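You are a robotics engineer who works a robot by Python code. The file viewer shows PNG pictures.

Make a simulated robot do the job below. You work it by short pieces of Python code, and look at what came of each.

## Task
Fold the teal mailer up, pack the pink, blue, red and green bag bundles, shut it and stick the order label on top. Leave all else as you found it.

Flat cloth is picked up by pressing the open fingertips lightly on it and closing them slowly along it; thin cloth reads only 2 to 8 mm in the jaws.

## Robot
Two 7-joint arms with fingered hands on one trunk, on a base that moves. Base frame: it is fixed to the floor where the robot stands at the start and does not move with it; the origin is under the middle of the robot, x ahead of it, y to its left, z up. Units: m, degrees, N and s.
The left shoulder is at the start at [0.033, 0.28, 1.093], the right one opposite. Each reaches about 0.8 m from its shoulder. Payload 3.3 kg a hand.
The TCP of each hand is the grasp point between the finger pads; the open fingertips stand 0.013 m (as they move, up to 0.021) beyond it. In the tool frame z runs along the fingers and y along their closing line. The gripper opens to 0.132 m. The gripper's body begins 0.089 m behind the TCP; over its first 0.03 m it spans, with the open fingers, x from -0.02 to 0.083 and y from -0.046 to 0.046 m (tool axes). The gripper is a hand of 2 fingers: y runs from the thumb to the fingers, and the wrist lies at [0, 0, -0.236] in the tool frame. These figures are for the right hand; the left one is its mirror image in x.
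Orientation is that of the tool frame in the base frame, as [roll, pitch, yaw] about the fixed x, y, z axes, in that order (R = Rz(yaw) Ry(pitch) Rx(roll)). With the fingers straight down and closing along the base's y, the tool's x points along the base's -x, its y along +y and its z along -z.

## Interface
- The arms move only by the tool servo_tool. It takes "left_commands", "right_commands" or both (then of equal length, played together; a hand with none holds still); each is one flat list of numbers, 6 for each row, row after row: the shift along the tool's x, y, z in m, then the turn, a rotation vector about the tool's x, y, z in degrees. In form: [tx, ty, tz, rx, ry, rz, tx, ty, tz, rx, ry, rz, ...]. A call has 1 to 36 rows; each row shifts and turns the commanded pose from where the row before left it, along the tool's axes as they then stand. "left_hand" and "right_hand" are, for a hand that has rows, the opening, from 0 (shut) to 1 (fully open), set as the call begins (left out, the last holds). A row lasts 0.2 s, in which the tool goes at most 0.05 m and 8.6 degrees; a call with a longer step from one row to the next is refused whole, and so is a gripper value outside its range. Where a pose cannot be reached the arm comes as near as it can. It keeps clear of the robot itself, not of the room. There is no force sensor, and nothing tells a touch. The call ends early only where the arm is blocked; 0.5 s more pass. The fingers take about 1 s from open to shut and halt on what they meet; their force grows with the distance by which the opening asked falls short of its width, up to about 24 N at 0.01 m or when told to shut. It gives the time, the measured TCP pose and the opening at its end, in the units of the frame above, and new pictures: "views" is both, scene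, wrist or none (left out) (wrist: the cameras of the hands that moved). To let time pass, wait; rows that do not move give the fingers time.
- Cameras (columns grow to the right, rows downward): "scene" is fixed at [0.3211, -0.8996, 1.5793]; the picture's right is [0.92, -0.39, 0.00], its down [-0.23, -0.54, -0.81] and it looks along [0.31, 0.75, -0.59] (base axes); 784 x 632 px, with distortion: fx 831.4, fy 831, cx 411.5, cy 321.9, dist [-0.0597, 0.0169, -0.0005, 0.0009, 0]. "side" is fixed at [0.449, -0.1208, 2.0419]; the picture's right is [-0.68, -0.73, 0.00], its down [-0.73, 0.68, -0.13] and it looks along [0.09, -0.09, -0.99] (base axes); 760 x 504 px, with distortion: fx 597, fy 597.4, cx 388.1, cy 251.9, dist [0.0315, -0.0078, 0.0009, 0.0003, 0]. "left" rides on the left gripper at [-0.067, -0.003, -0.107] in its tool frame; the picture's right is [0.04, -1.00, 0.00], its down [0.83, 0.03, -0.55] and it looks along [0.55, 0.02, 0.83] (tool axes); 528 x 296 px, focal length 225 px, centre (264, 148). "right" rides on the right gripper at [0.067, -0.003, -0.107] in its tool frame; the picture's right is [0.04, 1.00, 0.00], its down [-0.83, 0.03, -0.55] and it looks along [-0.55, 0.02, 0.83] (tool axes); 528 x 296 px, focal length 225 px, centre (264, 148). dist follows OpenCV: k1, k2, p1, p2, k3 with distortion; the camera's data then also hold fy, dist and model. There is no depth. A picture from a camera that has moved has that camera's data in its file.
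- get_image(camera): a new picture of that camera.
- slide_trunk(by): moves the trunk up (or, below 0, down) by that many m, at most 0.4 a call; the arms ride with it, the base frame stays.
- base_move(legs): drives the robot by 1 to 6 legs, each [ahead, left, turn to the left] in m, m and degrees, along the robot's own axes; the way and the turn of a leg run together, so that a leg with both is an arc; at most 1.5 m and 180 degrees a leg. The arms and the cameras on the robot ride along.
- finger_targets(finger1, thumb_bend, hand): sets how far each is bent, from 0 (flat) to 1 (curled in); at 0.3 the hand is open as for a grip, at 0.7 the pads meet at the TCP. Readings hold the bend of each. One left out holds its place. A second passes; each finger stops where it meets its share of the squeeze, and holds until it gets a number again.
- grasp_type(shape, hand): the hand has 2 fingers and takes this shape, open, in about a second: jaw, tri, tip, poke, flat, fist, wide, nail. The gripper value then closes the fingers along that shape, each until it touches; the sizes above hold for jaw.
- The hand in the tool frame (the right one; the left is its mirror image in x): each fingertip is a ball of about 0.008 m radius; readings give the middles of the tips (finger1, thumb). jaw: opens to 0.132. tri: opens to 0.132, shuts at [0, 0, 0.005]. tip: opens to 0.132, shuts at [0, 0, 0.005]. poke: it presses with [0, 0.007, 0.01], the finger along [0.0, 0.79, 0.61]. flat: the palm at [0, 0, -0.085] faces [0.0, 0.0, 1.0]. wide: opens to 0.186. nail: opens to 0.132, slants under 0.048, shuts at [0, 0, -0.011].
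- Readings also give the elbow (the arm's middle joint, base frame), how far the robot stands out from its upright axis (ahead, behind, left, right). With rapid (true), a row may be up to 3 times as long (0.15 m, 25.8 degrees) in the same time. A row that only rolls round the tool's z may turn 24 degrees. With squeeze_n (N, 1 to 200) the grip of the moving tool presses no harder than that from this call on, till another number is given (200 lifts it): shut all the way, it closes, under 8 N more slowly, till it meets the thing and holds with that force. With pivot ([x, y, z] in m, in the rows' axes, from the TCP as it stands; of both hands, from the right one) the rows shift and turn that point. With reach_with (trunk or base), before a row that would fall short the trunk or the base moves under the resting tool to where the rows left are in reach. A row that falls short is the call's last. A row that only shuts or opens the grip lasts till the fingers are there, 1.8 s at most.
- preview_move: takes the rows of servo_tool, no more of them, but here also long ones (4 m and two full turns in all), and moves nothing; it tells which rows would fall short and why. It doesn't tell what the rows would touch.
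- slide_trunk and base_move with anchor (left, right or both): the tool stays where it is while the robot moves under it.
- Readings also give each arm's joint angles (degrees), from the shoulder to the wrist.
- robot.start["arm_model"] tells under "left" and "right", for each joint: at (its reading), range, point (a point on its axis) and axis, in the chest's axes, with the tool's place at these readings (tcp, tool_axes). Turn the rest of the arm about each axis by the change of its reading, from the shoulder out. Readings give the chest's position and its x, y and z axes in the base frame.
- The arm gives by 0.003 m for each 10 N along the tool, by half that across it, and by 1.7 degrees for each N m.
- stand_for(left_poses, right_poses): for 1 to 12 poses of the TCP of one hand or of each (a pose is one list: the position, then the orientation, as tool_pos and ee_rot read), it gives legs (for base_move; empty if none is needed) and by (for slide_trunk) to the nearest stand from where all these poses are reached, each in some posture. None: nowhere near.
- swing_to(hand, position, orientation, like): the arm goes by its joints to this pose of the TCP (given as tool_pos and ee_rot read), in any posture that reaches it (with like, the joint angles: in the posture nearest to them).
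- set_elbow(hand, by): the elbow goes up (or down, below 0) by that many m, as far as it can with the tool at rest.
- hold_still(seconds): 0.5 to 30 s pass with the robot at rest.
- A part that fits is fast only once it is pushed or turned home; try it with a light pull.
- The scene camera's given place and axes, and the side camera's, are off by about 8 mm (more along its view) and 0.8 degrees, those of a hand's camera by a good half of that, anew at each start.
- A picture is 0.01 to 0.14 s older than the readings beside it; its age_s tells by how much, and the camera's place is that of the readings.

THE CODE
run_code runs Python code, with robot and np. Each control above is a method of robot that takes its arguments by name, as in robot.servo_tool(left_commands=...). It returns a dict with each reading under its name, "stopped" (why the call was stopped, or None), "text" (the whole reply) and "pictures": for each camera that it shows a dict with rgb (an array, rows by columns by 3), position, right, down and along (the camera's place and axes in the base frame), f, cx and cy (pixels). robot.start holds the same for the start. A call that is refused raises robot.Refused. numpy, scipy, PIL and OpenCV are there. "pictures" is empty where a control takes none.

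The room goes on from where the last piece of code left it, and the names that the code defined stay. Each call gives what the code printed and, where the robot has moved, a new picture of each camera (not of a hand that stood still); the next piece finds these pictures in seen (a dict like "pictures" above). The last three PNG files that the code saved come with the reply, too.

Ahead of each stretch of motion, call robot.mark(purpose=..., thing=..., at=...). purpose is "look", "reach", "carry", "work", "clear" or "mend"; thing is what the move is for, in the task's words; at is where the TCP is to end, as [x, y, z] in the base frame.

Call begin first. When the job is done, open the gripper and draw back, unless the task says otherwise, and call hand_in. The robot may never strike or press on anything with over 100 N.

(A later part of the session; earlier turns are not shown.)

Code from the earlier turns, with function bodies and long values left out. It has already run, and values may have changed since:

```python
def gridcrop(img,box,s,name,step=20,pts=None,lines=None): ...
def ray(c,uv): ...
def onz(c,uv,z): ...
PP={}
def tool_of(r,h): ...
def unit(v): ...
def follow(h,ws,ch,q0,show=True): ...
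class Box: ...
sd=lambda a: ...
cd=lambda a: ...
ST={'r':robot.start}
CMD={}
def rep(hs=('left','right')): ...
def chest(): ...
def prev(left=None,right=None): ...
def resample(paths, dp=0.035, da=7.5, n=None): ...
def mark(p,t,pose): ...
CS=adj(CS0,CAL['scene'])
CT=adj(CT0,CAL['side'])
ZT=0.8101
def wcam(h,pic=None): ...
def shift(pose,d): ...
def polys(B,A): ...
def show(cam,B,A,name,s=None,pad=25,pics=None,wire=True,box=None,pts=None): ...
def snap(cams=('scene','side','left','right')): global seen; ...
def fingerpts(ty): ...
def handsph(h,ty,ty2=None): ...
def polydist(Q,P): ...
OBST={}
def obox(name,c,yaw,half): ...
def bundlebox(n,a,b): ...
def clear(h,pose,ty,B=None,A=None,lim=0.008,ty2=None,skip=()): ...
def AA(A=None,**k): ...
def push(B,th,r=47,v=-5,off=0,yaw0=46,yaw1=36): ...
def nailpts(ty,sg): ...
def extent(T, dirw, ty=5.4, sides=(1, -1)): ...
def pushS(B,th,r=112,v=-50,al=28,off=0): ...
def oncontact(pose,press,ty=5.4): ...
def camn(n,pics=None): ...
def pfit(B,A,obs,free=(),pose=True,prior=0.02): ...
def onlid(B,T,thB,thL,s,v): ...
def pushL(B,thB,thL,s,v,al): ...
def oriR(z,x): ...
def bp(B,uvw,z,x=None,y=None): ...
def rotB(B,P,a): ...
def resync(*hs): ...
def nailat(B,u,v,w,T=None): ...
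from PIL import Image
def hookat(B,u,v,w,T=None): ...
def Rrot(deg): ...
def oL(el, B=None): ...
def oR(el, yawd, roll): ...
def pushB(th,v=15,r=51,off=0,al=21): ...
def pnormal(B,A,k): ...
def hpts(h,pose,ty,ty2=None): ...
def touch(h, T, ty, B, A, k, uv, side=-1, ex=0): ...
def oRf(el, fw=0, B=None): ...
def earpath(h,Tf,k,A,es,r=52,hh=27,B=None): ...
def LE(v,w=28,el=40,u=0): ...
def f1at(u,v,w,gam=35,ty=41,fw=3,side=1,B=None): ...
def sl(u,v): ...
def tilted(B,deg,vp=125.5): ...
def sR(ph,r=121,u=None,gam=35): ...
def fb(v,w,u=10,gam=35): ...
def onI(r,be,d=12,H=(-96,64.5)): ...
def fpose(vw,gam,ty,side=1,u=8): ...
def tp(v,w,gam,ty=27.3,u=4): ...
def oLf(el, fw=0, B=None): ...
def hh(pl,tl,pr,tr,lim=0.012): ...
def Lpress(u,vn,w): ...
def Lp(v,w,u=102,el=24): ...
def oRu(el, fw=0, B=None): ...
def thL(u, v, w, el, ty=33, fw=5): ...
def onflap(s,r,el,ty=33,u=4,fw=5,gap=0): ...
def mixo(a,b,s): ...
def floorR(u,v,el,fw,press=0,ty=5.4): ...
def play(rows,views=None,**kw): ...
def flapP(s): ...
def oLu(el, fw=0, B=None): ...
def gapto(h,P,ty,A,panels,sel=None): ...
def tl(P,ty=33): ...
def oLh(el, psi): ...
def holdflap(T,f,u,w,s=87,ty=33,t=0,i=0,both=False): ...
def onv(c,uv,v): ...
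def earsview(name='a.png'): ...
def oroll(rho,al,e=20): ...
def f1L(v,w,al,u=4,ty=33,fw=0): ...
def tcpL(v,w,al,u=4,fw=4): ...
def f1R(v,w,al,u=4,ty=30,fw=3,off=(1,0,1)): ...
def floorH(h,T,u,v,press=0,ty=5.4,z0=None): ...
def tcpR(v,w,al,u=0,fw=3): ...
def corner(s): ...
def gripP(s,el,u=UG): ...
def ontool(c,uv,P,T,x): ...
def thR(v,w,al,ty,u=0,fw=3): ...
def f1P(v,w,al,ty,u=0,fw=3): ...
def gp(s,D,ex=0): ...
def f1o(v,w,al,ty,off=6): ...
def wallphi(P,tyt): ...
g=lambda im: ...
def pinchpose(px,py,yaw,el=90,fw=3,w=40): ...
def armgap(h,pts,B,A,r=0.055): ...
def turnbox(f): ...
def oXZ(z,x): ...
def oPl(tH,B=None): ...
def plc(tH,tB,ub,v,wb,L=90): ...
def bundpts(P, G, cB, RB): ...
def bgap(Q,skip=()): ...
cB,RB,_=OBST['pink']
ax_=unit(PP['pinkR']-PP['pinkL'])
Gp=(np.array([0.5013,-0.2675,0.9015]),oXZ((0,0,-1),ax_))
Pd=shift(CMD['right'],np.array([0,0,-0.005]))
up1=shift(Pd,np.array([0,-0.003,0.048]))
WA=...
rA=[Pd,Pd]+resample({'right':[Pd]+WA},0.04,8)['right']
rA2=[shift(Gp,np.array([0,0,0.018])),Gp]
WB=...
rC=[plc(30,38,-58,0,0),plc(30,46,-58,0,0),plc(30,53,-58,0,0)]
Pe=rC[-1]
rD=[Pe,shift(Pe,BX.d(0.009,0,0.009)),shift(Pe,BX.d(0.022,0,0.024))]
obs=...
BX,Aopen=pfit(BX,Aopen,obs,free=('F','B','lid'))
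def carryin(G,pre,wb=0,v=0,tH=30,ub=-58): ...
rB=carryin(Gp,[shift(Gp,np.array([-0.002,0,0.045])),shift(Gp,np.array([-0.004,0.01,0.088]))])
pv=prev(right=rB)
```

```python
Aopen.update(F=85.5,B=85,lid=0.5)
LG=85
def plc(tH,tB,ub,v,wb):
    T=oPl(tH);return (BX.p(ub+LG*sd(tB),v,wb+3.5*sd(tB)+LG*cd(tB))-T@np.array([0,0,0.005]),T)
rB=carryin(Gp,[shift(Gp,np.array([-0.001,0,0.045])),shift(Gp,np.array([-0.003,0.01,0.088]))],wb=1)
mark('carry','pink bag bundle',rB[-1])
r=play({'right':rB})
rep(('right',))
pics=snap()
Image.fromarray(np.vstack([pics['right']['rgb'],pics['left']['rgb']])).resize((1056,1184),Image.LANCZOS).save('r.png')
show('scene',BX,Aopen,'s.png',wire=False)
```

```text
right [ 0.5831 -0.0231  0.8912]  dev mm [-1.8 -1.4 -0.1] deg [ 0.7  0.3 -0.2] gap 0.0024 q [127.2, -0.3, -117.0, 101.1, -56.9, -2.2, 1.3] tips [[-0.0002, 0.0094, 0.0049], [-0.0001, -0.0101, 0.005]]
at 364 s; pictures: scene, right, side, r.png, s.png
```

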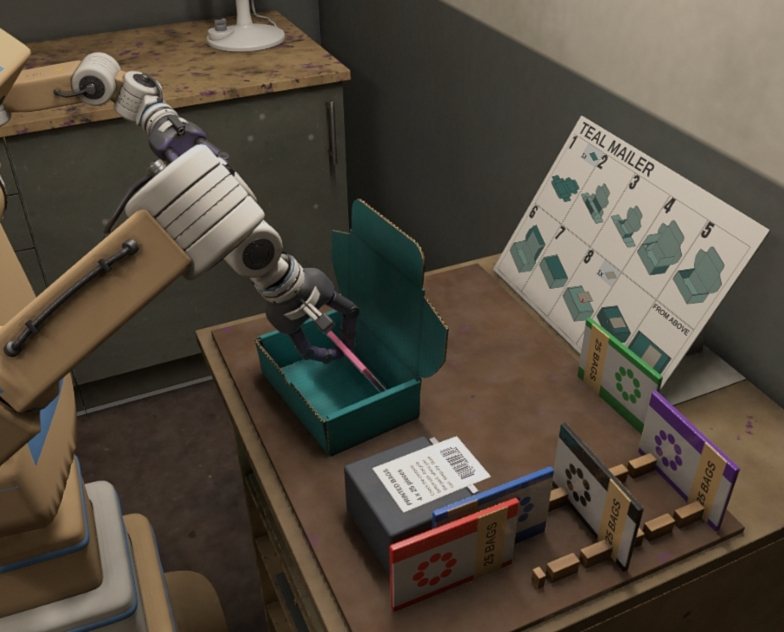

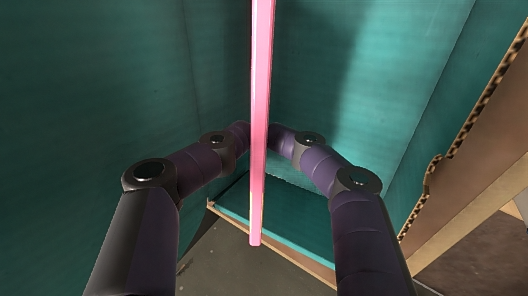

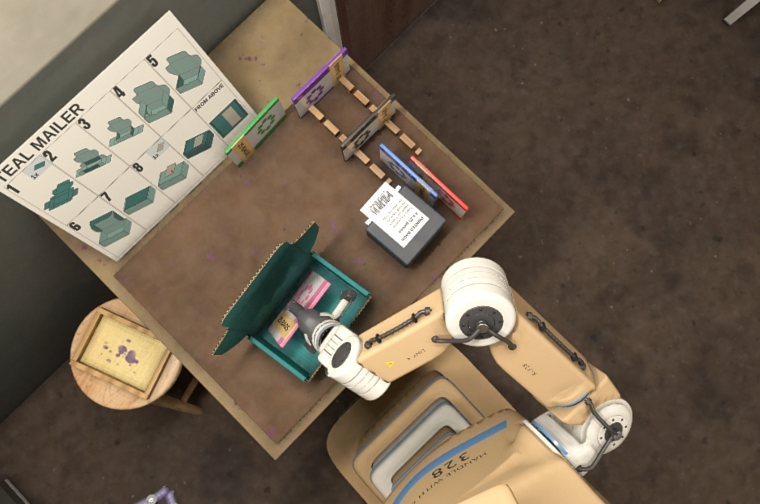

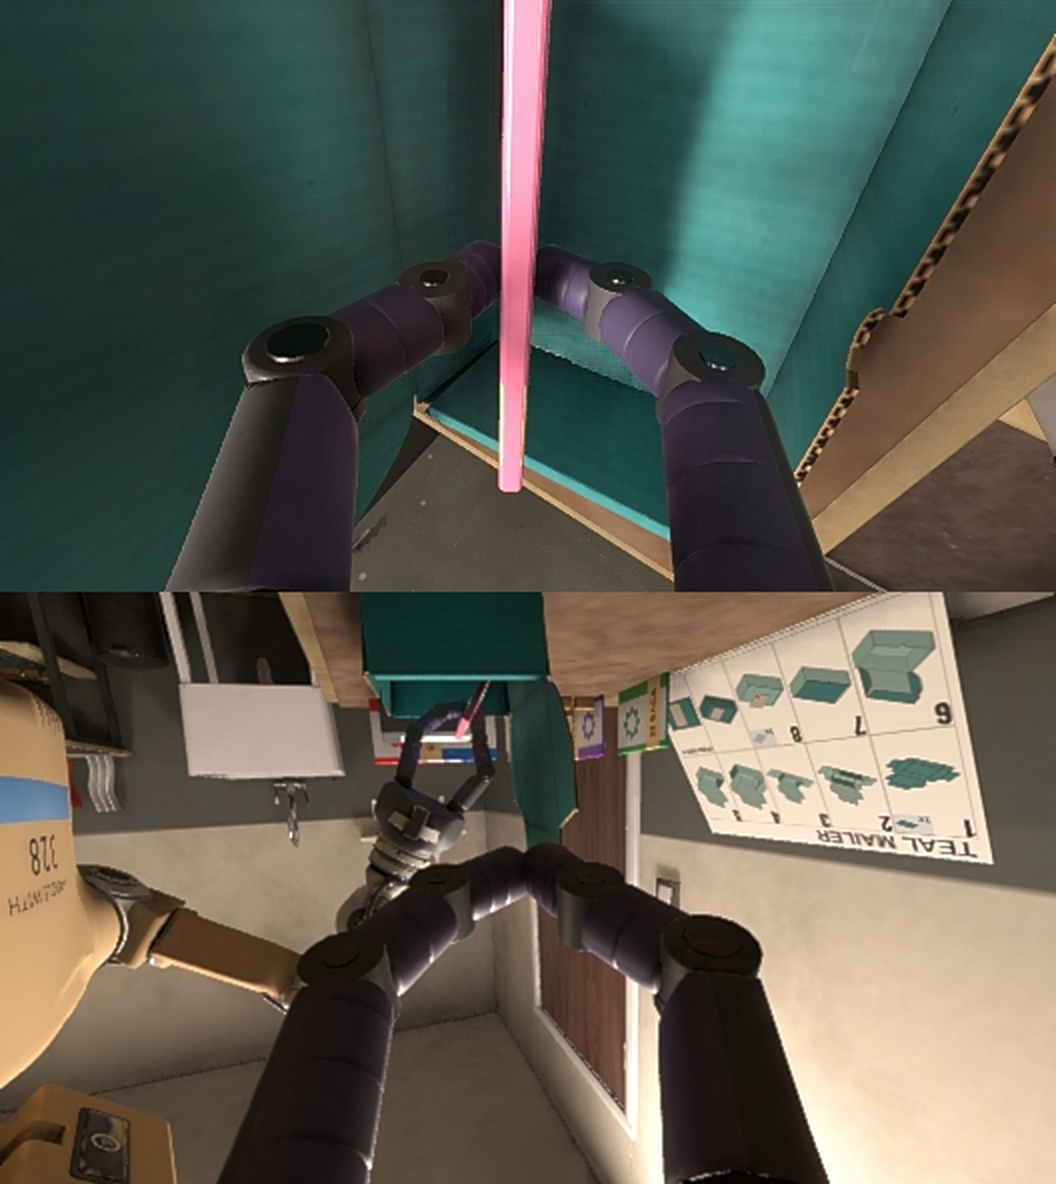

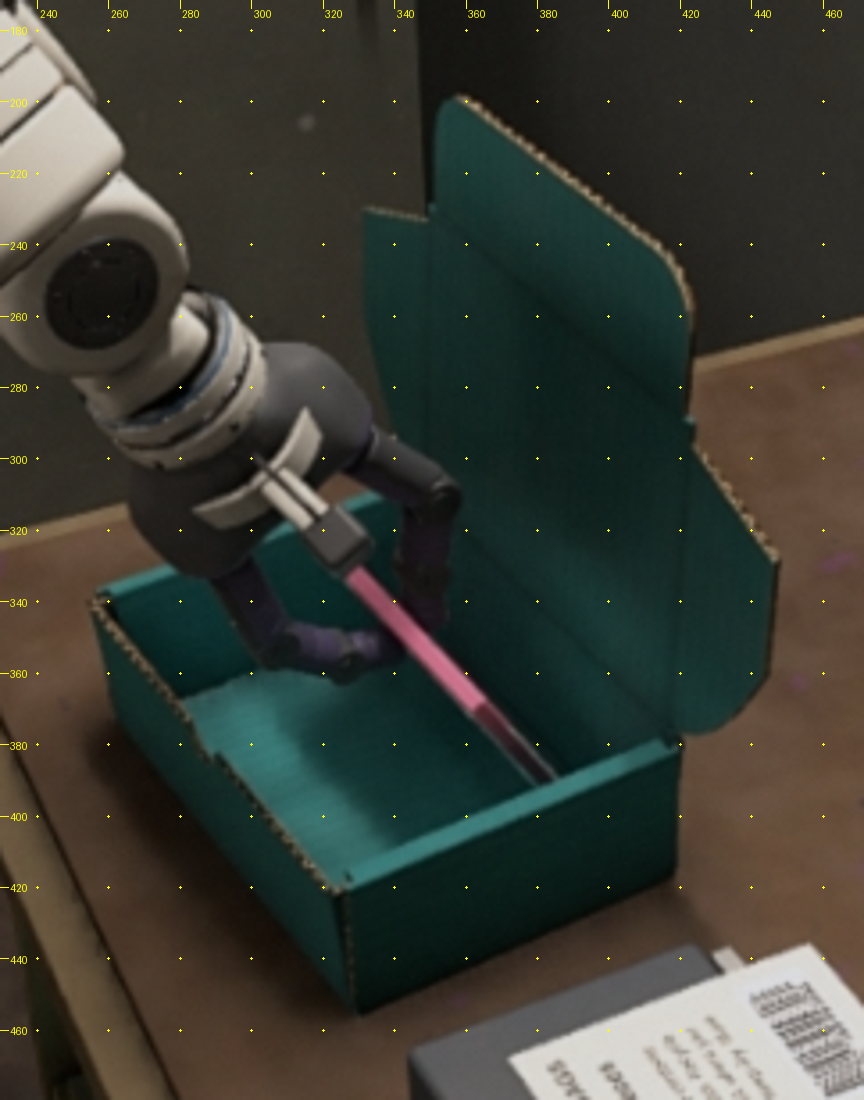

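```python
def bgrasp(p1,p2,off,lean=0,z=0.9015):
    a=np.array(p2)-np.array(p1);a[2]=0;a=unit(a);c=(np.array(p1)+np.array(p2))/2
    T=oXZ(np.array([0,0,-cd(lean)])+a*sd(lean),a);pp=np.array([c[0]+a[0]*off/1000,c[1]+a[1]*off/1000,z-0.005])
    return (pp-T@np.array([0,0,0.005]),T)
LEAN=0;OFF=0
def plc(tH,tB,ub,v,wb):
    T=oXZ(BX.d(-sd(tH),0,-cd(tH))*cd(LEAN)+BX.d(0,1,0)*sd(LEAN),BX.d(0,1,0))
    return (BX.p(ub+LG*sd(tB),v+OFF,wb+3.5*sd(tB)+LG*cd(tB))-T@np.array([0,0,0.005]),T)
def laydown(wb,tB=53,tH=28,t0=30,ub0=-58,ub=-60.5,v=0):
    return [plc(t0+(tH-t0)*f,t0+(tB-t0)*f,ub0+(ub-ub0)*f,v,wb) for f in (0.3,0.58,0.82,1)]
rC=laydown(0);Pe=rC[-1]
Gb=bgrasp(PP['blueB'],PP['blueF'],42,lean=8)
o1_=shift(Pe,BX.d(0.008,0,0.007));o2_=shift(Pe,BX.d(0.02,0,0.022))
WD=[(shift(Pe,BX.d(0.035,0.02,0.06))[0],mixo(Pe[1],Gb[1],0.1)),(np.array([0.58,-0.22,0.965]),mixo(Pe[1],Gb[1],0.6)),shift(Gb,np.array([-0.008,0.004,0.05]))]
rD=[Pe,o1_,o2_]+resample({'right':[o2_]+WD},0.045,8)['right']+[shift(Gb,np.array([-0.002,0,0.02])),Gb]
for P in rC: print('down',clear('right',P,10,BX,Aopen,lim=0.012))
for P in rD:
    c=clear('right',P,21.7,BX,Aopen,lim=0.012,skip=('pink',))
    if c: print(np.round(P[0],3),c)
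pv=prev(right=rC+rD);print(len(rD))
```

```text
down []
down []
down []
down ['F/fmid 11']
[ 0.563 -0.026  0.868] ['F/fmid 8']
[ 0.555 -0.027  0.875] ['F/fmid 9']
[ 0.686 -0.353  0.921] ['blue/ftip 9']
[ 0.688 -0.353  0.901] ['blue/ttip 8']
right hand would fall short: row 18 (row 18: joint 3 at its end (1 is at the shoulder); short by 0.011 m and 2.0 degrees; another posture of the arm reaches the last pose; with reach_with the robot looks for a place from which the rows are in reach)
right fingertips at the last pose, as now bent (base frame): [[0.687, -0.362, 0.892], [0.686, -0.343, 0.892]]
16
at 364 s; pictures: scene, side
```

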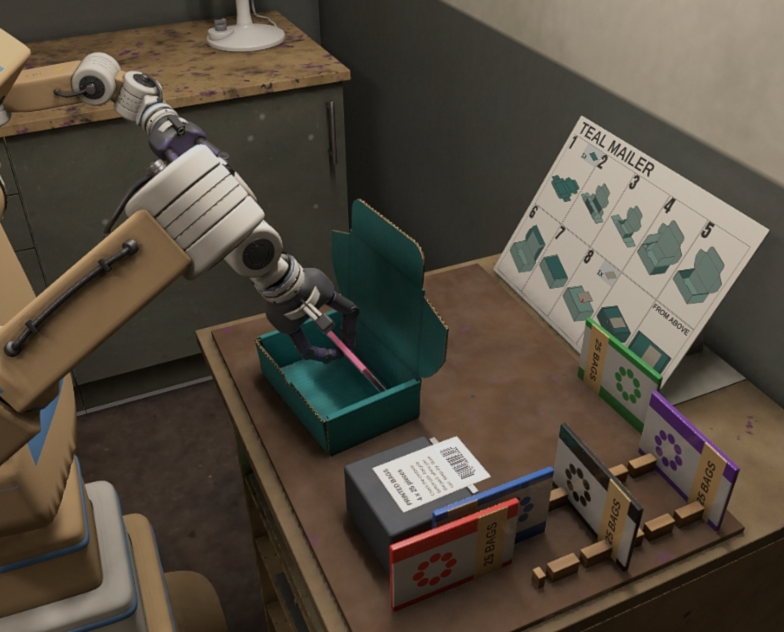

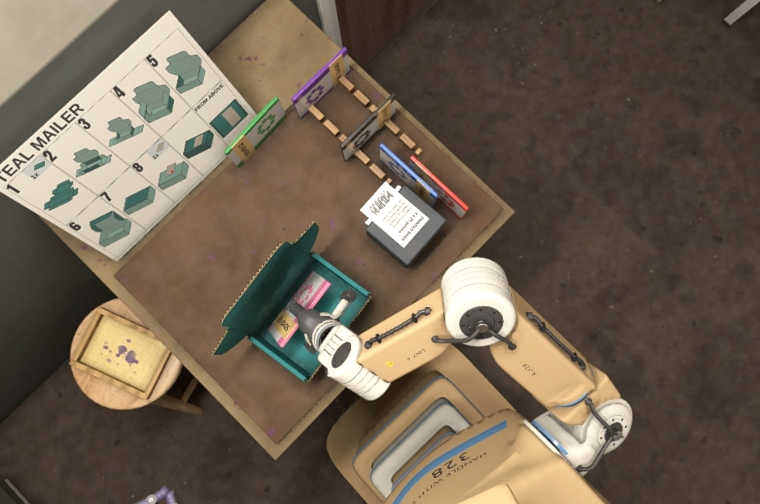

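```python
for ln in (14,20):
    Gb=bgrasp(PP['blueB'],PP['blueF'],44,lean=ln)
    WD=[(shift(Pe,BX.d(0.035,0.02,0.06))[0],mixo(Pe[1],Gb[1],0.1)),(np.array([0.58,-0.22,0.965]),mixo(Pe[1],Gb[1],0.6)),shift(Gb,np.array([-0.010,0.004,0.045]))]
    rD=[Pe,o1_,o2_]+resample({'right':[o2_]+WD},0.045,8)['right']+[shift(Gb,np.array([-0.003,0,0.02])),Gb]
    for P in rD[3:]:
        c=clear('right',P,21.7,BX,Aopen,lim=0.014,skip=('pink','blue'))
        if c: print(np.round(P[0],3),c)
    up=[shift(Gb,np.array([-0.003,0,0.035])),shift(Gb,np.array([-0.008,0,0.07])),shift(Gb,np.array([-0.018,0.003,0.105]))]
    pv=prev(right=rC+rD+up);print(ln,len(rD))
```

```text
[ 0.689 -0.352  0.901] ['red/fdist 14']
every row is in reach
right fingertips at the last pose, as now bent (base frame): [[0.671, -0.36, 0.998], [0.67, -0.341, 0.998]]
14 16
[ 0.688 -0.352  0.901] ['red/fdist 11']
every row is in reach
right fingertips at the last pose, as now bent (base frame): [[0.672, -0.36, 0.997], [0.67, -0.341, 0.997]]
20 16
at 364 s; pictures: scene, side
```

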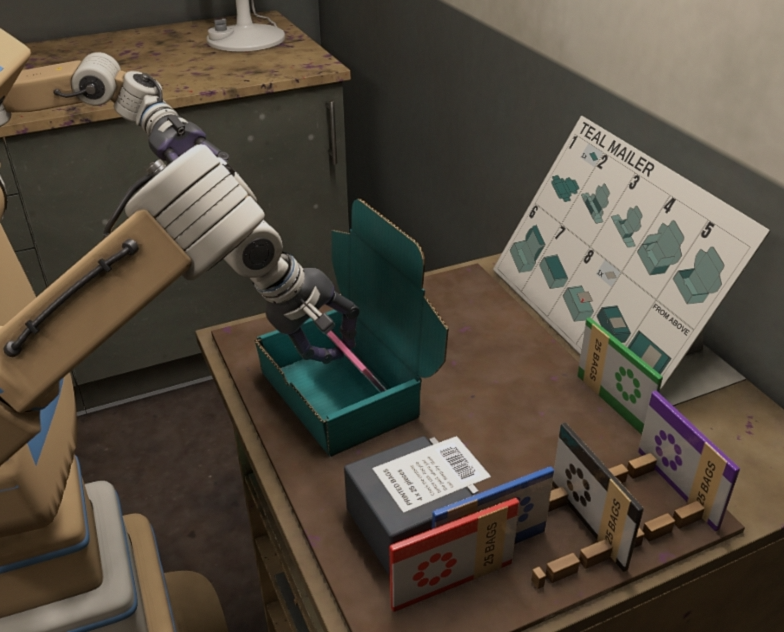

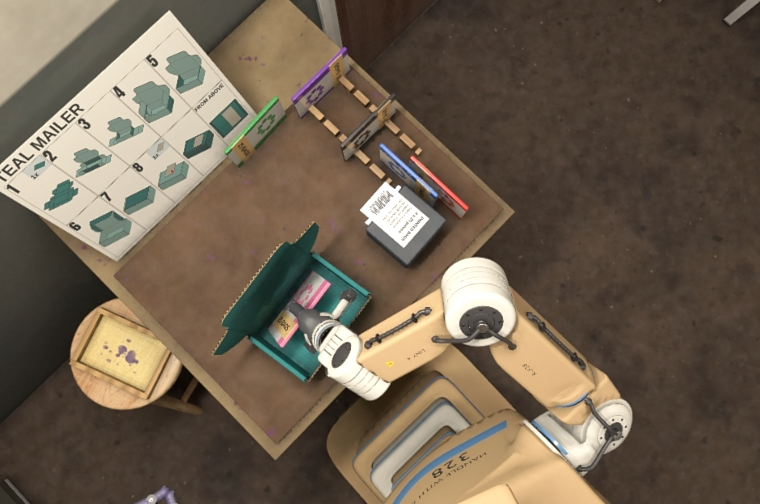

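```python
mark('carry','pink bag bundle',rC[-1])
r=play({'right':rC})
rep(('right',));s1=snap(('scene',))['scene']['rgb'].copy()
mark('clear','pink bag bundle',o2_)
r=play({'right':[Pe,o1_,o2_]},right_hand=0.2)
pics=snap()
Image.fromarray(np.hstack([s1[260:470,240:460],pics['scene']['rgb'][260:470,240:460]])).resize((1760,840),Image.BICUBIC).save('s.png')
Image.fromarray(pics['right']['rgb']).resize((1056,592),Image.LANCZOS).save('r.png')
```

```text
right [ 0.561  -0.0261  0.8693]  dev mm [-1.5 -0.1  0.8] deg [ 0.6 -0.2 -0.2] gap 0.0035 q [125.3, -0.3, -117.0, 105.6, -57.5, -4.8, 4.9] tips [[0.0003, 0.0116, 0.0066], [0.0004, -0.0079, 0.0025]]
at 367 s; pictures: scene, right, side, s.png, r.png
```

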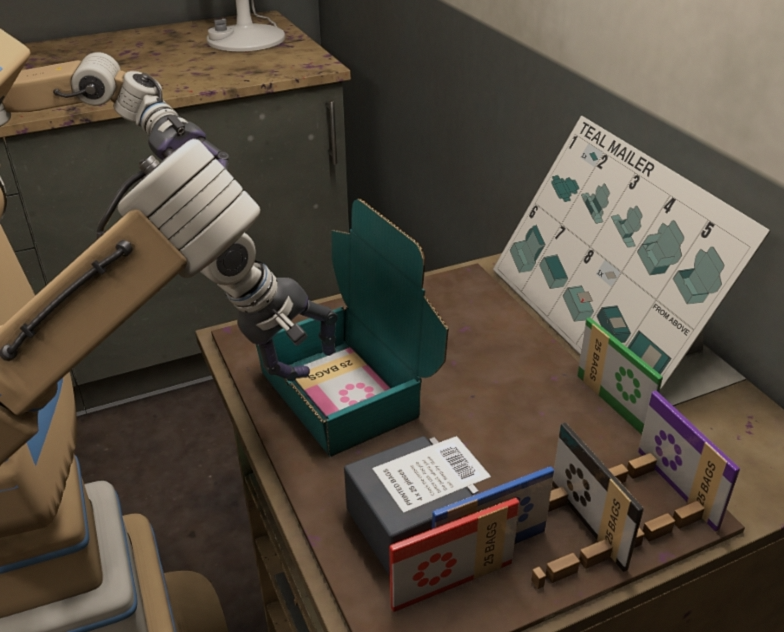

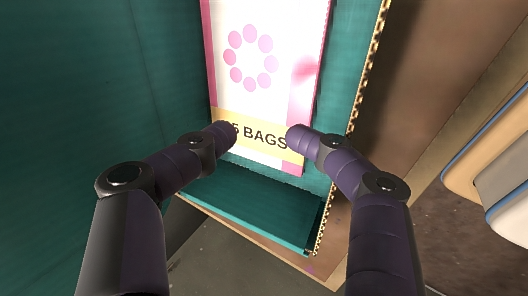

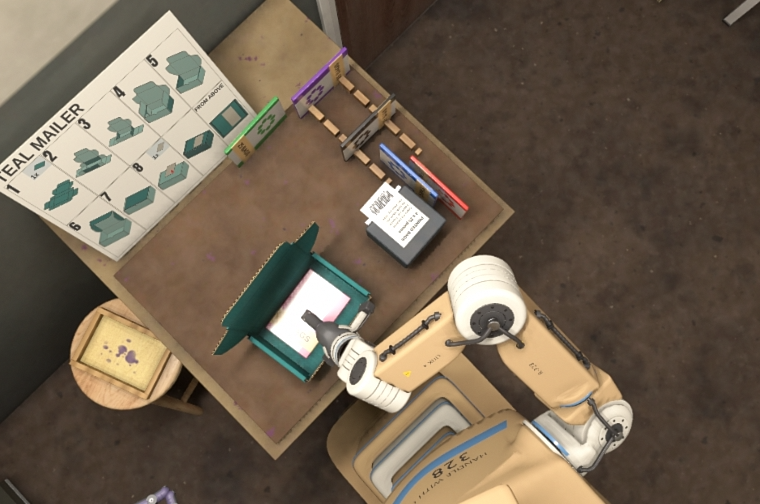

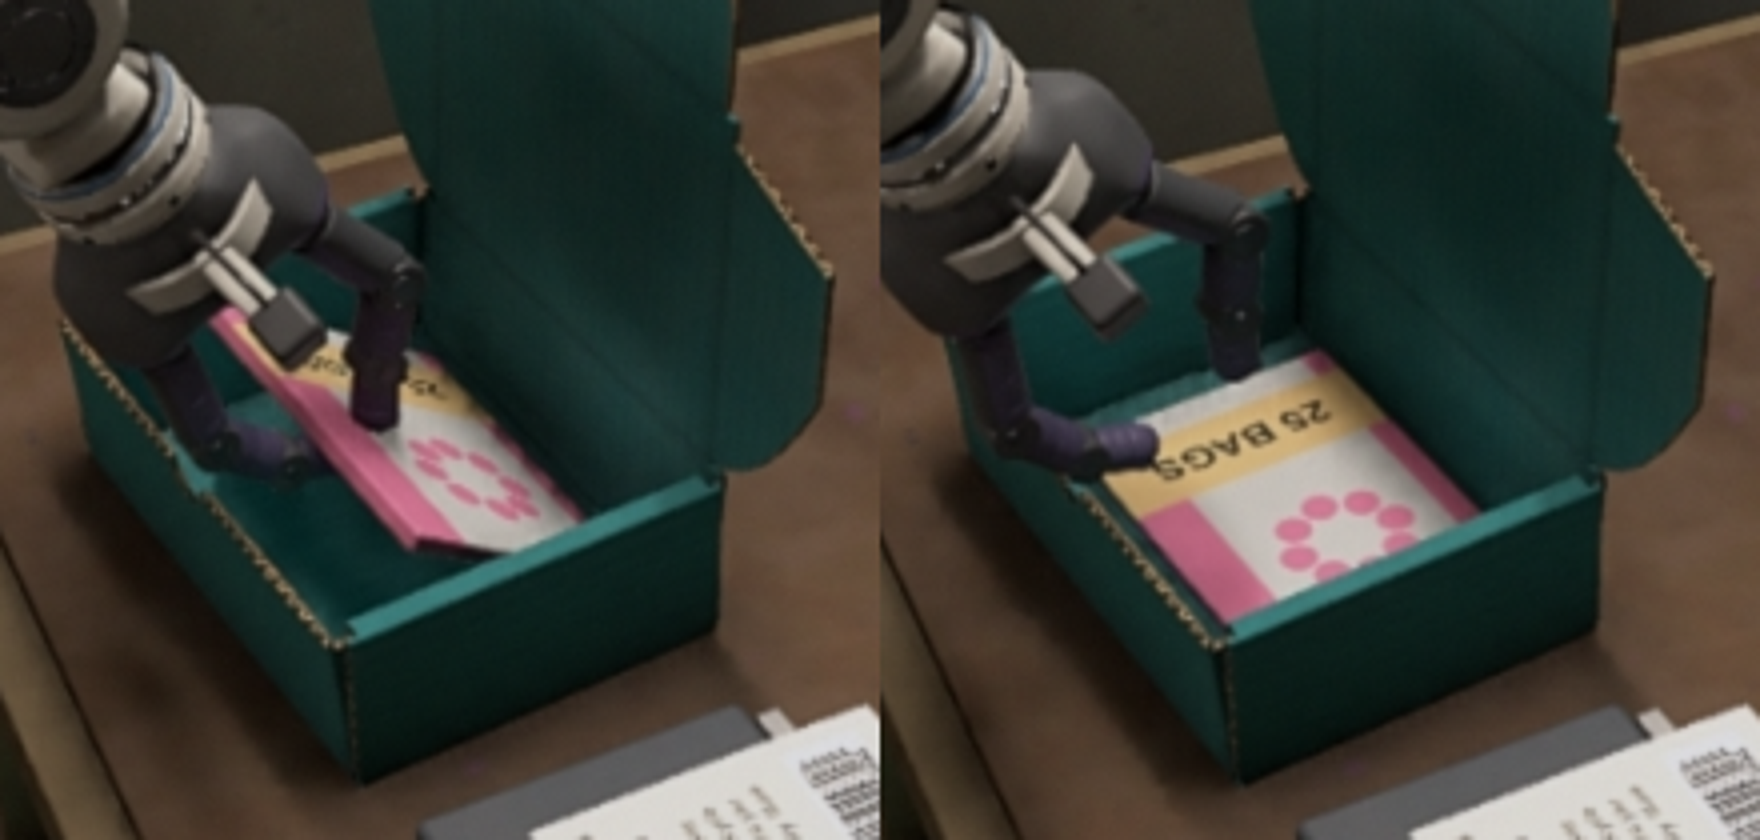

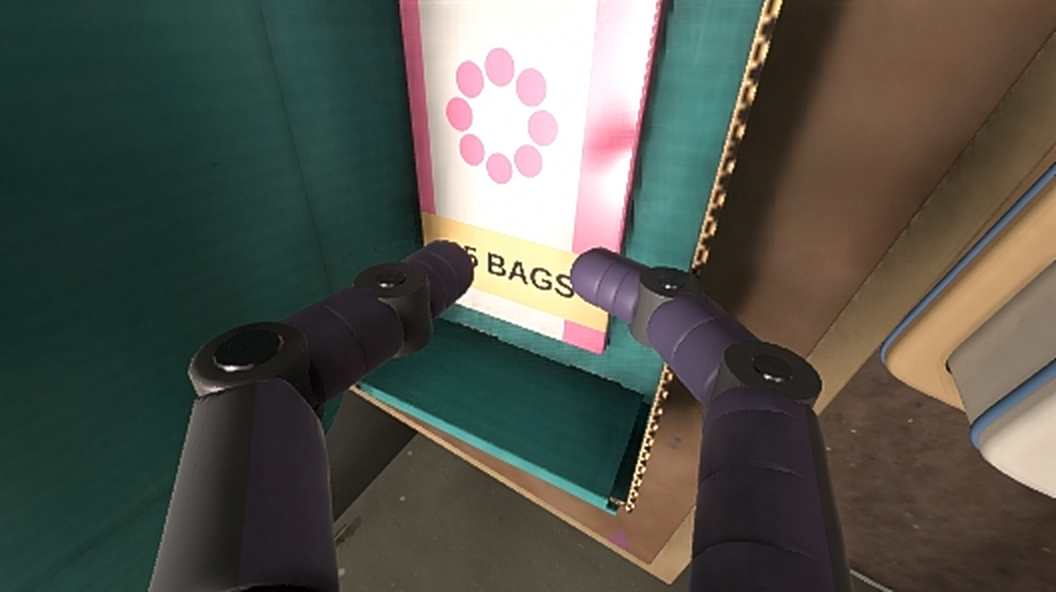

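```python
cr_=wcam('right');print('pink corner',BX.loc(onz(cr_,(301,176),ZT+0.007)).round(0),[BX.loc(onz(CT,uv,ZT+0.007)).round(0) for uv in((267,329),(312,271),(351,299),(304,357))])
Gb=bgrasp(PP['blueB'],PP['blueF'],44,lean=15)
WD=[(shift(Pe,BX.d(0.035,0.02,0.06))[0],mixo(Pe[1],Gb[1],0.1)),(np.array([0.58,-0.22,0.965]),mixo(Pe[1],Gb[1],0.6)),shift(Gb,np.array([-0.010,0.003,0.045]))]
rD=resample({'right':[CMD['right']]+WD},0.045,8)['right']+[shift(Gb,np.array([-0.002,0,0.022])),Gb]
pv=prev(right=rD)
if 'every row' in pv['text']:
    mark('reach','blue bag bundle',Gb)
    r=play({'right':rD},right_hand=0.2)
    rep(('right',))
    pics=snap()
    Image.fromarray(pics['right']['rgb']).resize((1056,592),Image.LANCZOS).save('r.png')
    gridcrop(pics['scene']['rgb'],(330,400,660,632),3,'s.png')
```

```text
pink corner [ 39. -76.   7.] [array([-59., -76.,   7.]), array([-57.,  72.,   7.]), array([42., 73.,  7.]), array([ 36., -76.,   7.])]
every row is in reach
right fingertips at the last pose, as now bent (base frame): [[0.69, -0.374, 0.892], [0.687, -0.331, 0.894]]
right [ 0.6891 -0.3521  0.8977]  dev mm [ 0.2  0.4 -3.6] deg [ 0.9  0.2 -0.1] gap 0.0269 q [120.2, 26.1, -133.5, 56.0, -61.1, 30.8, -149.3] tips [[0.0, 0.0211, 0.0054], [0.0, -0.0214, 0.0039]]
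at 370 s; pictures: scene, right, side, r.png, s.png
```

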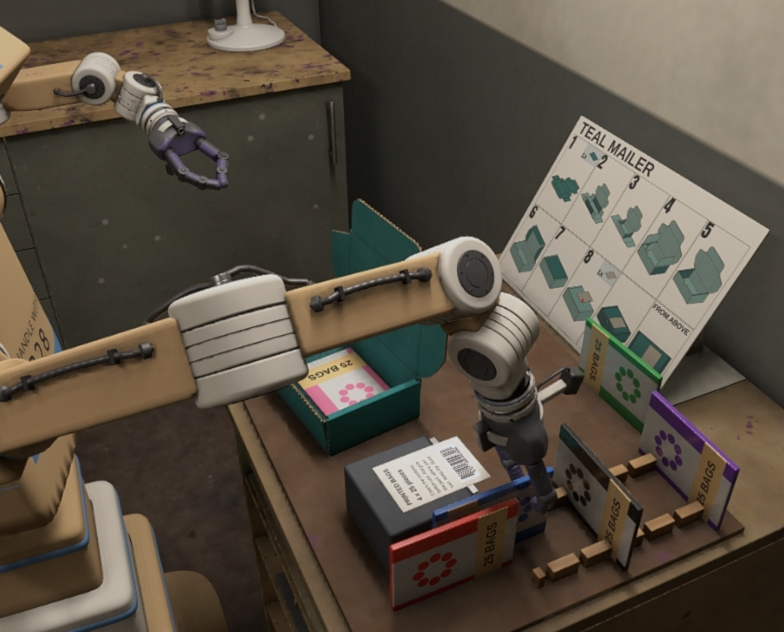

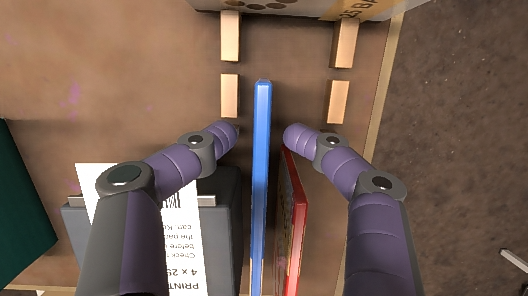

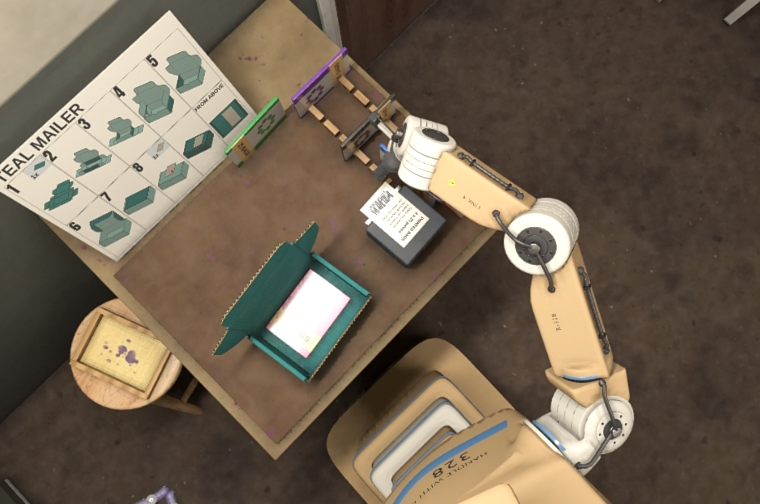

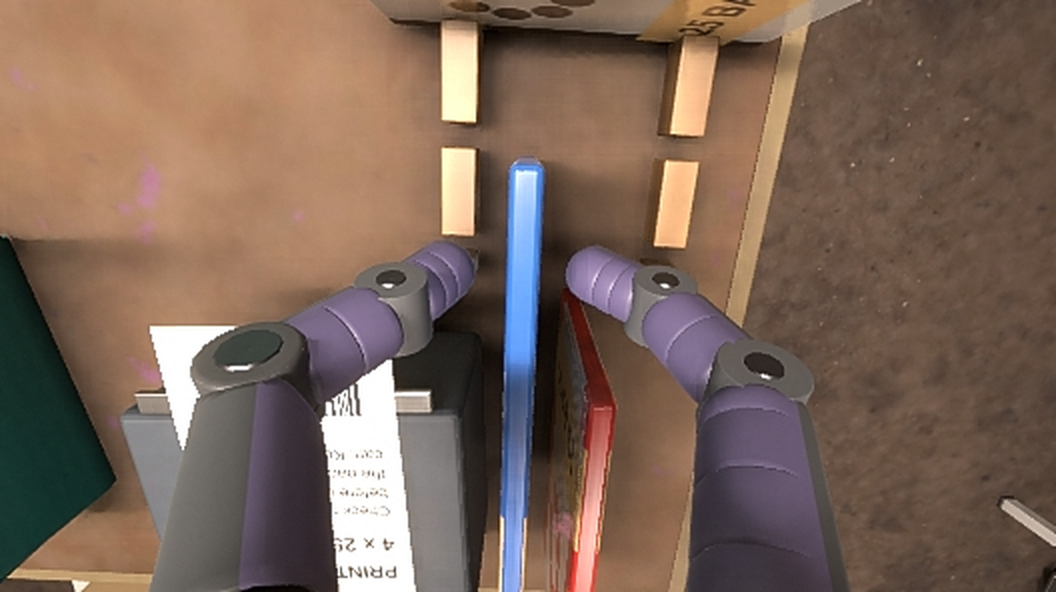

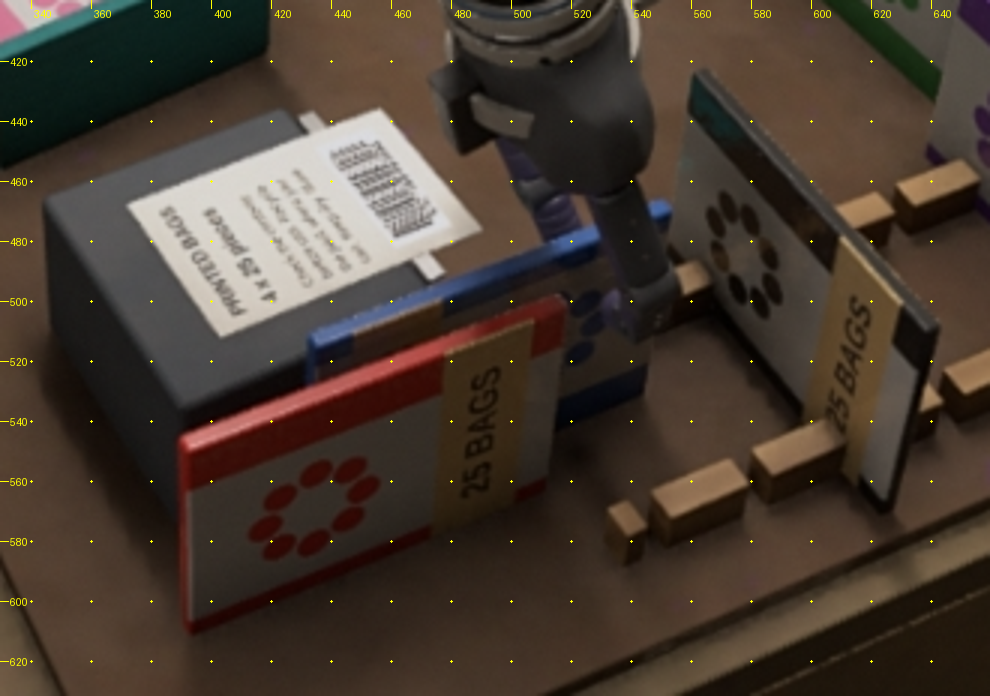

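```python
LEAN=15;OFF=44;LG=85
cB,RB,_=OBST['blue'];OBST.pop('pink',None)
pre=[shift(Gb,np.array([-0.002,0,0.045])),shift(Gb,np.array([-0.008,0.001,0.085])),shift(Gb,np.array([-0.022,0.012,0.108]))]
def carryin(G,pre,wb=0,v=0,tH=30,ub=-58):
    W=pre+[plc(14,14,-5,100+v,92),plc(tH-3,tH-3,-46,12+v,76),plc(tH,tH,ub+2,v,40+wb*0.6),plc(tH,tH,ub,v,wb+0.5)]
    dp=[0.025]+[0.04]*(len(W)-4)+[0.04,0.03,0.018]
    return resample({'right':[G]+W},dp,7.5)['right']
rB=carryin(Gb,pre,wb=8)
for i,P in enumerate(rB):
    c=clear('right',P,10,BX,Aopen,lim=0.012,skip=('blue',));b=bgap(bundpts(P,Gb,cB,RB),('blue',))
    if c or b: print(i,np.round(P[0],3),c,b)
pv=prev(right=rB+laydown(7));print(len(rB))
```

```text
18 [ 0.591 -0.064  0.933] [] {'B': 10}
19 [ 0.592 -0.064  0.915] [] {'B': 8}
20 [ 0.593 -0.064  0.898] [] {'base': 5, 'B': 5}
every row is in reach
right fingertips at the last pose, as now bent (base frame): [[0.554, -0.072, 0.861], [0.59, -0.065, 0.882]]
21
at 370 s; pictures: scene, side
```

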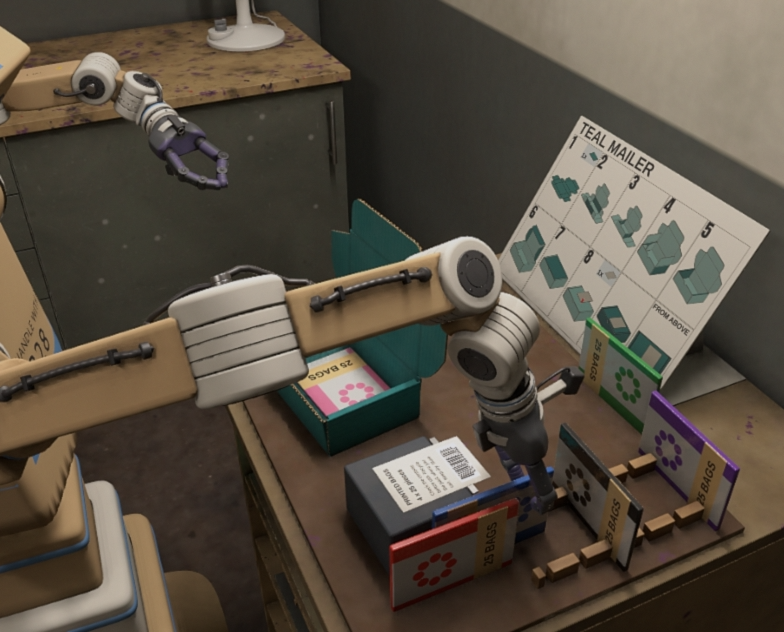

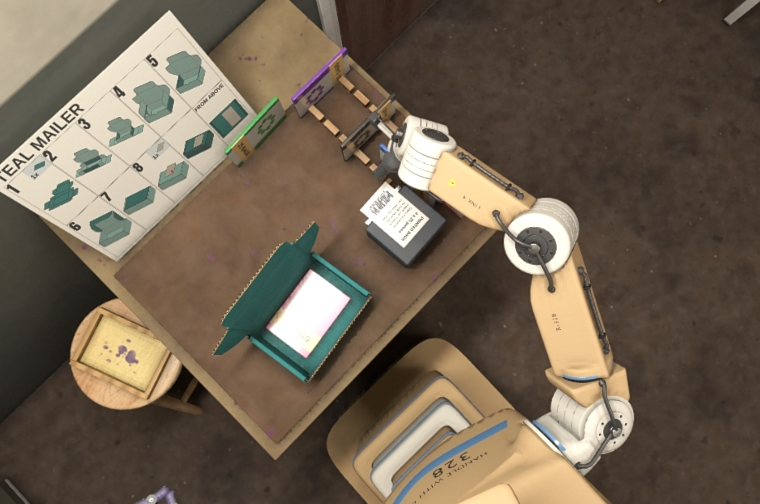

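```python
r=play({'right':[Gb]*2},right_hand=0,squeeze_n=200)
rep(('right',));i0=snap(('right',))['right']['rgb'].copy()
mark('carry','blue bag bundle',rB[-1])
r=play({'right':rB[:3]})
rep(('right',))
pics=snap()
Image.fromarray(np.vstack([i0,pics['right']['rgb']])).resize((1056,1184),Image.LANCZOS).save('r.png')
```

```text
right [ 0.6888 -0.3517  0.8976]  dev mm [-0.1  0.8 -3.7] deg [ 0.9  0.1 -0.1] gap 0.0027 q [120.3, 26.3, -133.3, 56.4, -61.1, 30.5, -149.1] tips [[0.0001, 0.0085, 0.0049], [-0.0004, -0.0085, 0.0041]]
right [ 0.6772 -0.3521  0.9869]  dev mm [-2.1 -1.9 -2. ] deg [ 0.9  0.1 -0.1] gap 0.0027 q [129.7, 21.0, -139.3, 49.9, -68.5, 42.7, -154.4] tips [[0.0001, 0.0085, 0.0049], [-0.0004, -0.0085, 0.0041]]
at 374 s; pictures: scene, right, side, r.png
```

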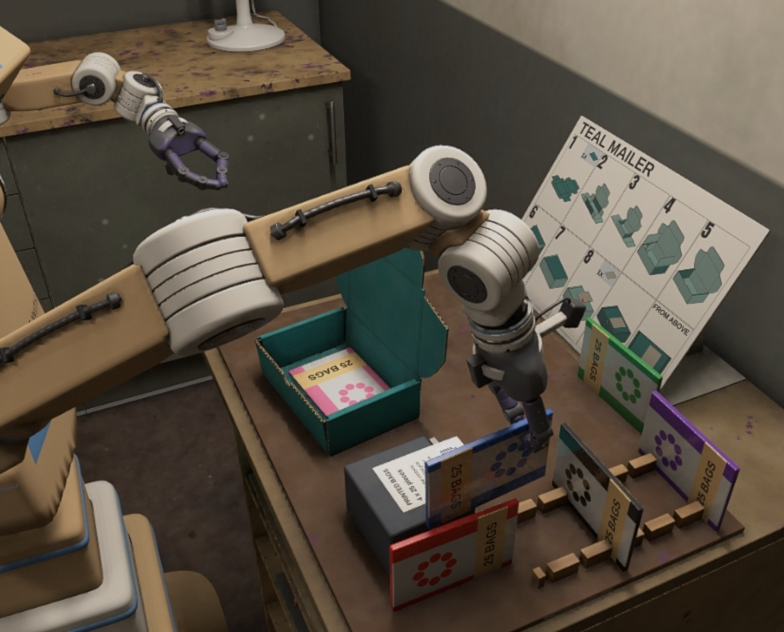

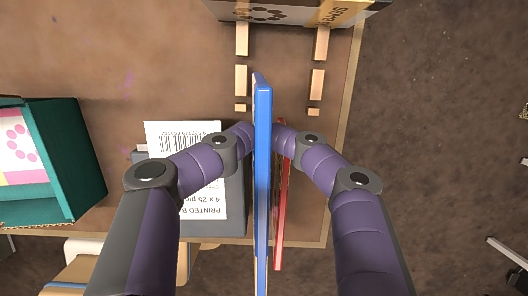

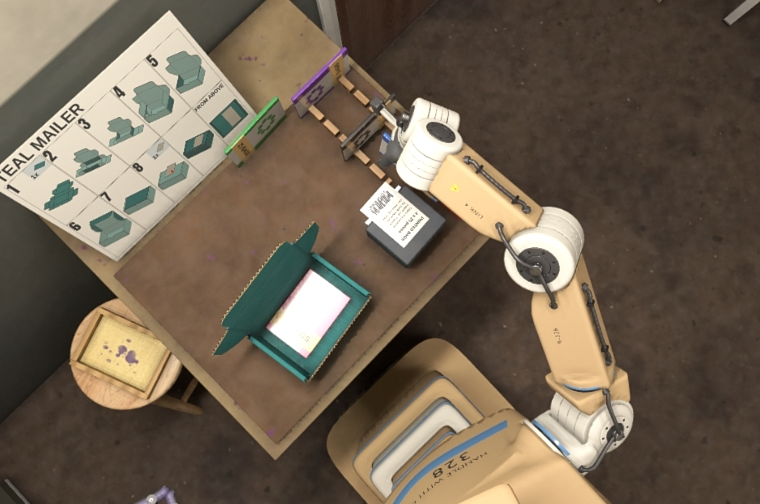

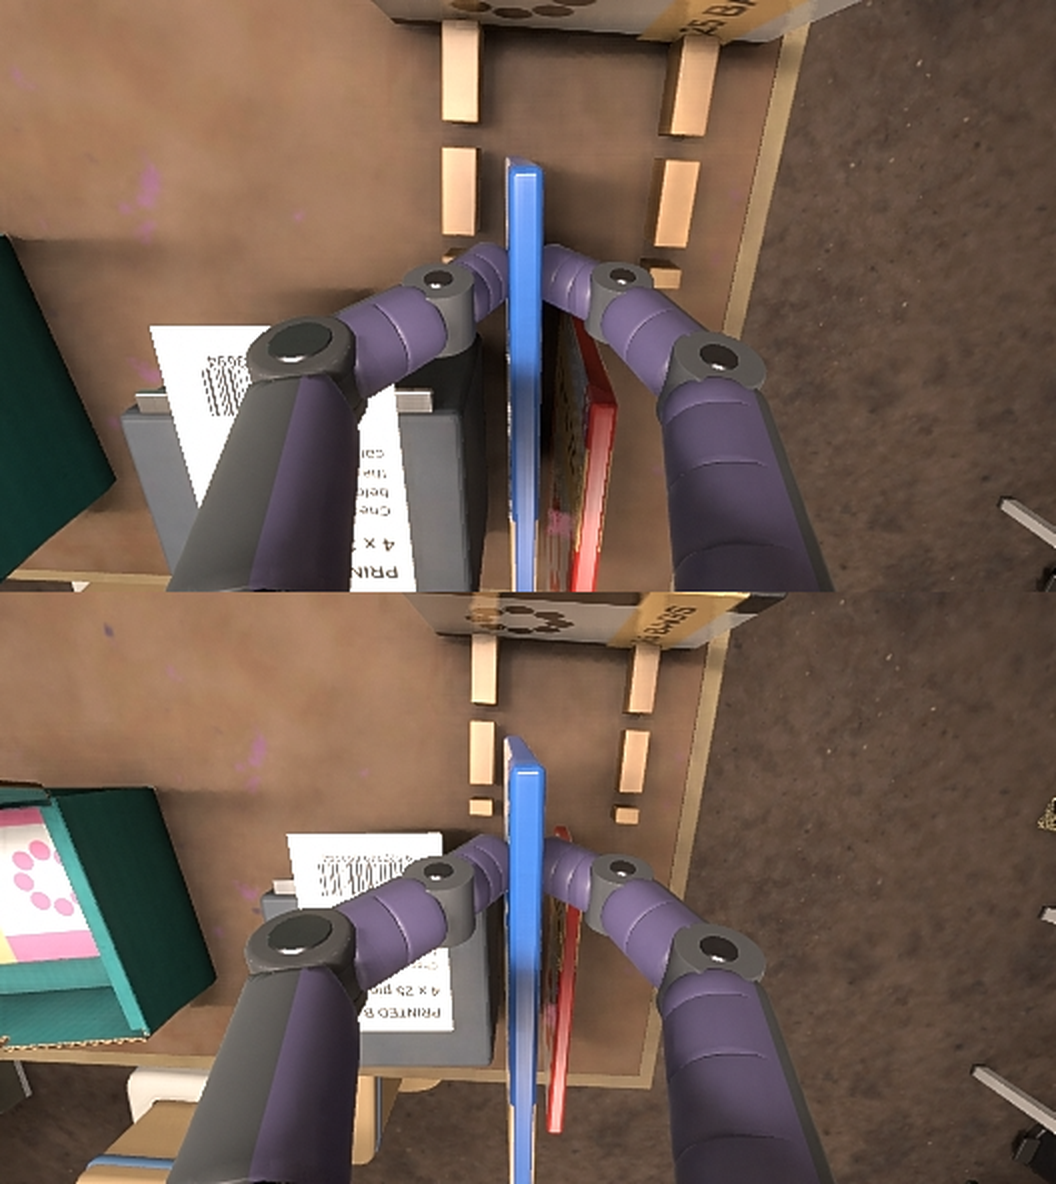

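```python
gridcrop(pics['scene']['rgb'],(410,390,580,550),6,'s.png',step=10)
```

```text
at 374 s; pictures: s.png
```

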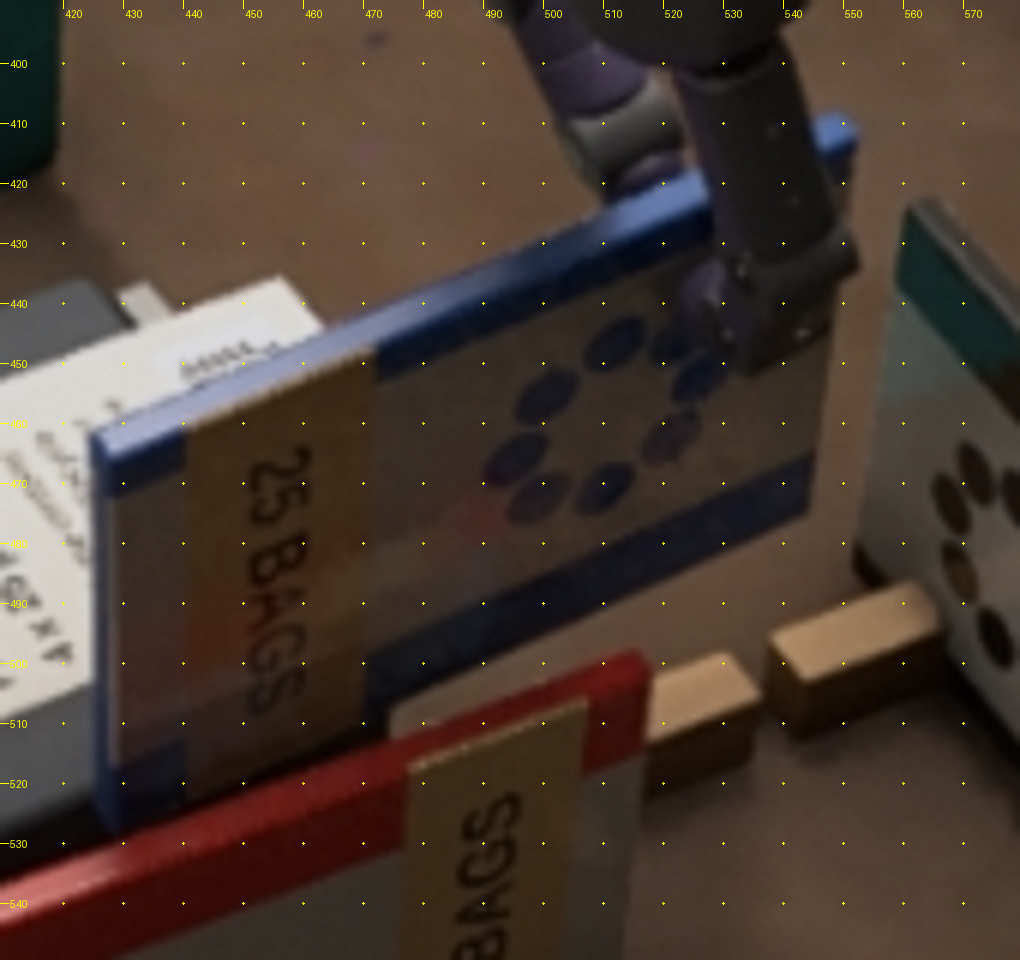

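```python
Pm,Tm=tool_of(ST['r'],'right')
def onplane(c,uv,p0,n):
    d=ray(c,uv);return c['pos']+d*((p0-c['pos'])@n)/(d@n)
n_=Tm[:,1];p0=Pm+Tm@np.array([0,0.0035,0.005])
cs=[onplane(CS,uv,p0,n_) for uv in((427.5,466),(552.5,412),(544,475),(428.5,529))]
for c_ in cs: print(np.round(c_,4))
for a,b in((0,1),(3,2)): d=cs[b]-cs[a];print('slope',np.degrees(np.arcsin(d[2]/np.linalg.norm(d))).round(1),np.linalg.norm(d).round(4))
print('pinch',p0.round(4))
# same projection of the bundle as it stood
p1=np.array([0.6463,-0.3586,0.9]);c0=[onplane(CS,uv,p1,np.array([0.063,-0.998,0])) for uv in((434,514.5),(553,470))];d=c0[1]-c0[0];print(np.round(c0,4),np.degrees(np.arcsin(d[2]/np.linalg.norm(d))))
```

```text
[ 0.5624 -0.3627  0.9873]
[ 0.7082 -0.3539  1.0016]
[ 0.7097 -0.3524  0.9057]
[ 0.5659 -0.361   0.8894]
slope 5.6 0.1467
slope 6.4 0.145
pinch [ 0.6787 -0.3554  0.982 ]
[[ 0.5707 -0.3634  0.9128]
 [ 0.7197 -0.354   0.9112]] -0.6367218189577455
at 374 s; pictures: none, as the robot has not moved
```

```python
LEAN=7
C0_=CMD['right']
W=[shift(Gb,np.array([-0.022,0.012,0.122])),plc(14,14,-5,100,104),plc(27,27,-44,12,86),plc(30,30,-54,0,50),plc(30,30,-56,0,14)]
rB=resample({'right':[C0_]+W},[0.025,0.04,0.04,0.03,0.02],7.5)['right']
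pv=prev(right=rB)
if 'every row' in pv['text']:
    mark('carry','blue bag bundle',rB[-1])
    r=play({'right':rB})
    rep(('right',))
    pics=snap()
    Image.fromarray(pics['right']['rgb']).resize((1056,592),Image.LANCZOS).save('r.png')
    gridcrop(pics['side']['rgb'],(240,240,380,390),7,'t.png',step=10)
    gridcrop(pics['scene']['rgb'],(250,280,440,460),5,'s.png',step=10)
```

```text
every row is in reach
right fingertips at the last pose, as now bent (base frame): [[0.585, -0.066, 0.895], [0.599, -0.064, 0.904]]
right [ 0.5917 -0.0648  0.9018]  dev mm [ 0.7 -0.1 -2. ] deg [0.8 0.2 0.2] gap 0.0026 q [128.6, 0.8, -117.5, 101.7, -62.9, -1.1, 0.7] tips [[0.0001, 0.0085, 0.0049], [-0.0004, -0.0085, 0.0041]]
at 379 s; pictures: scene, right, side, r.png, t.png, s.png
```

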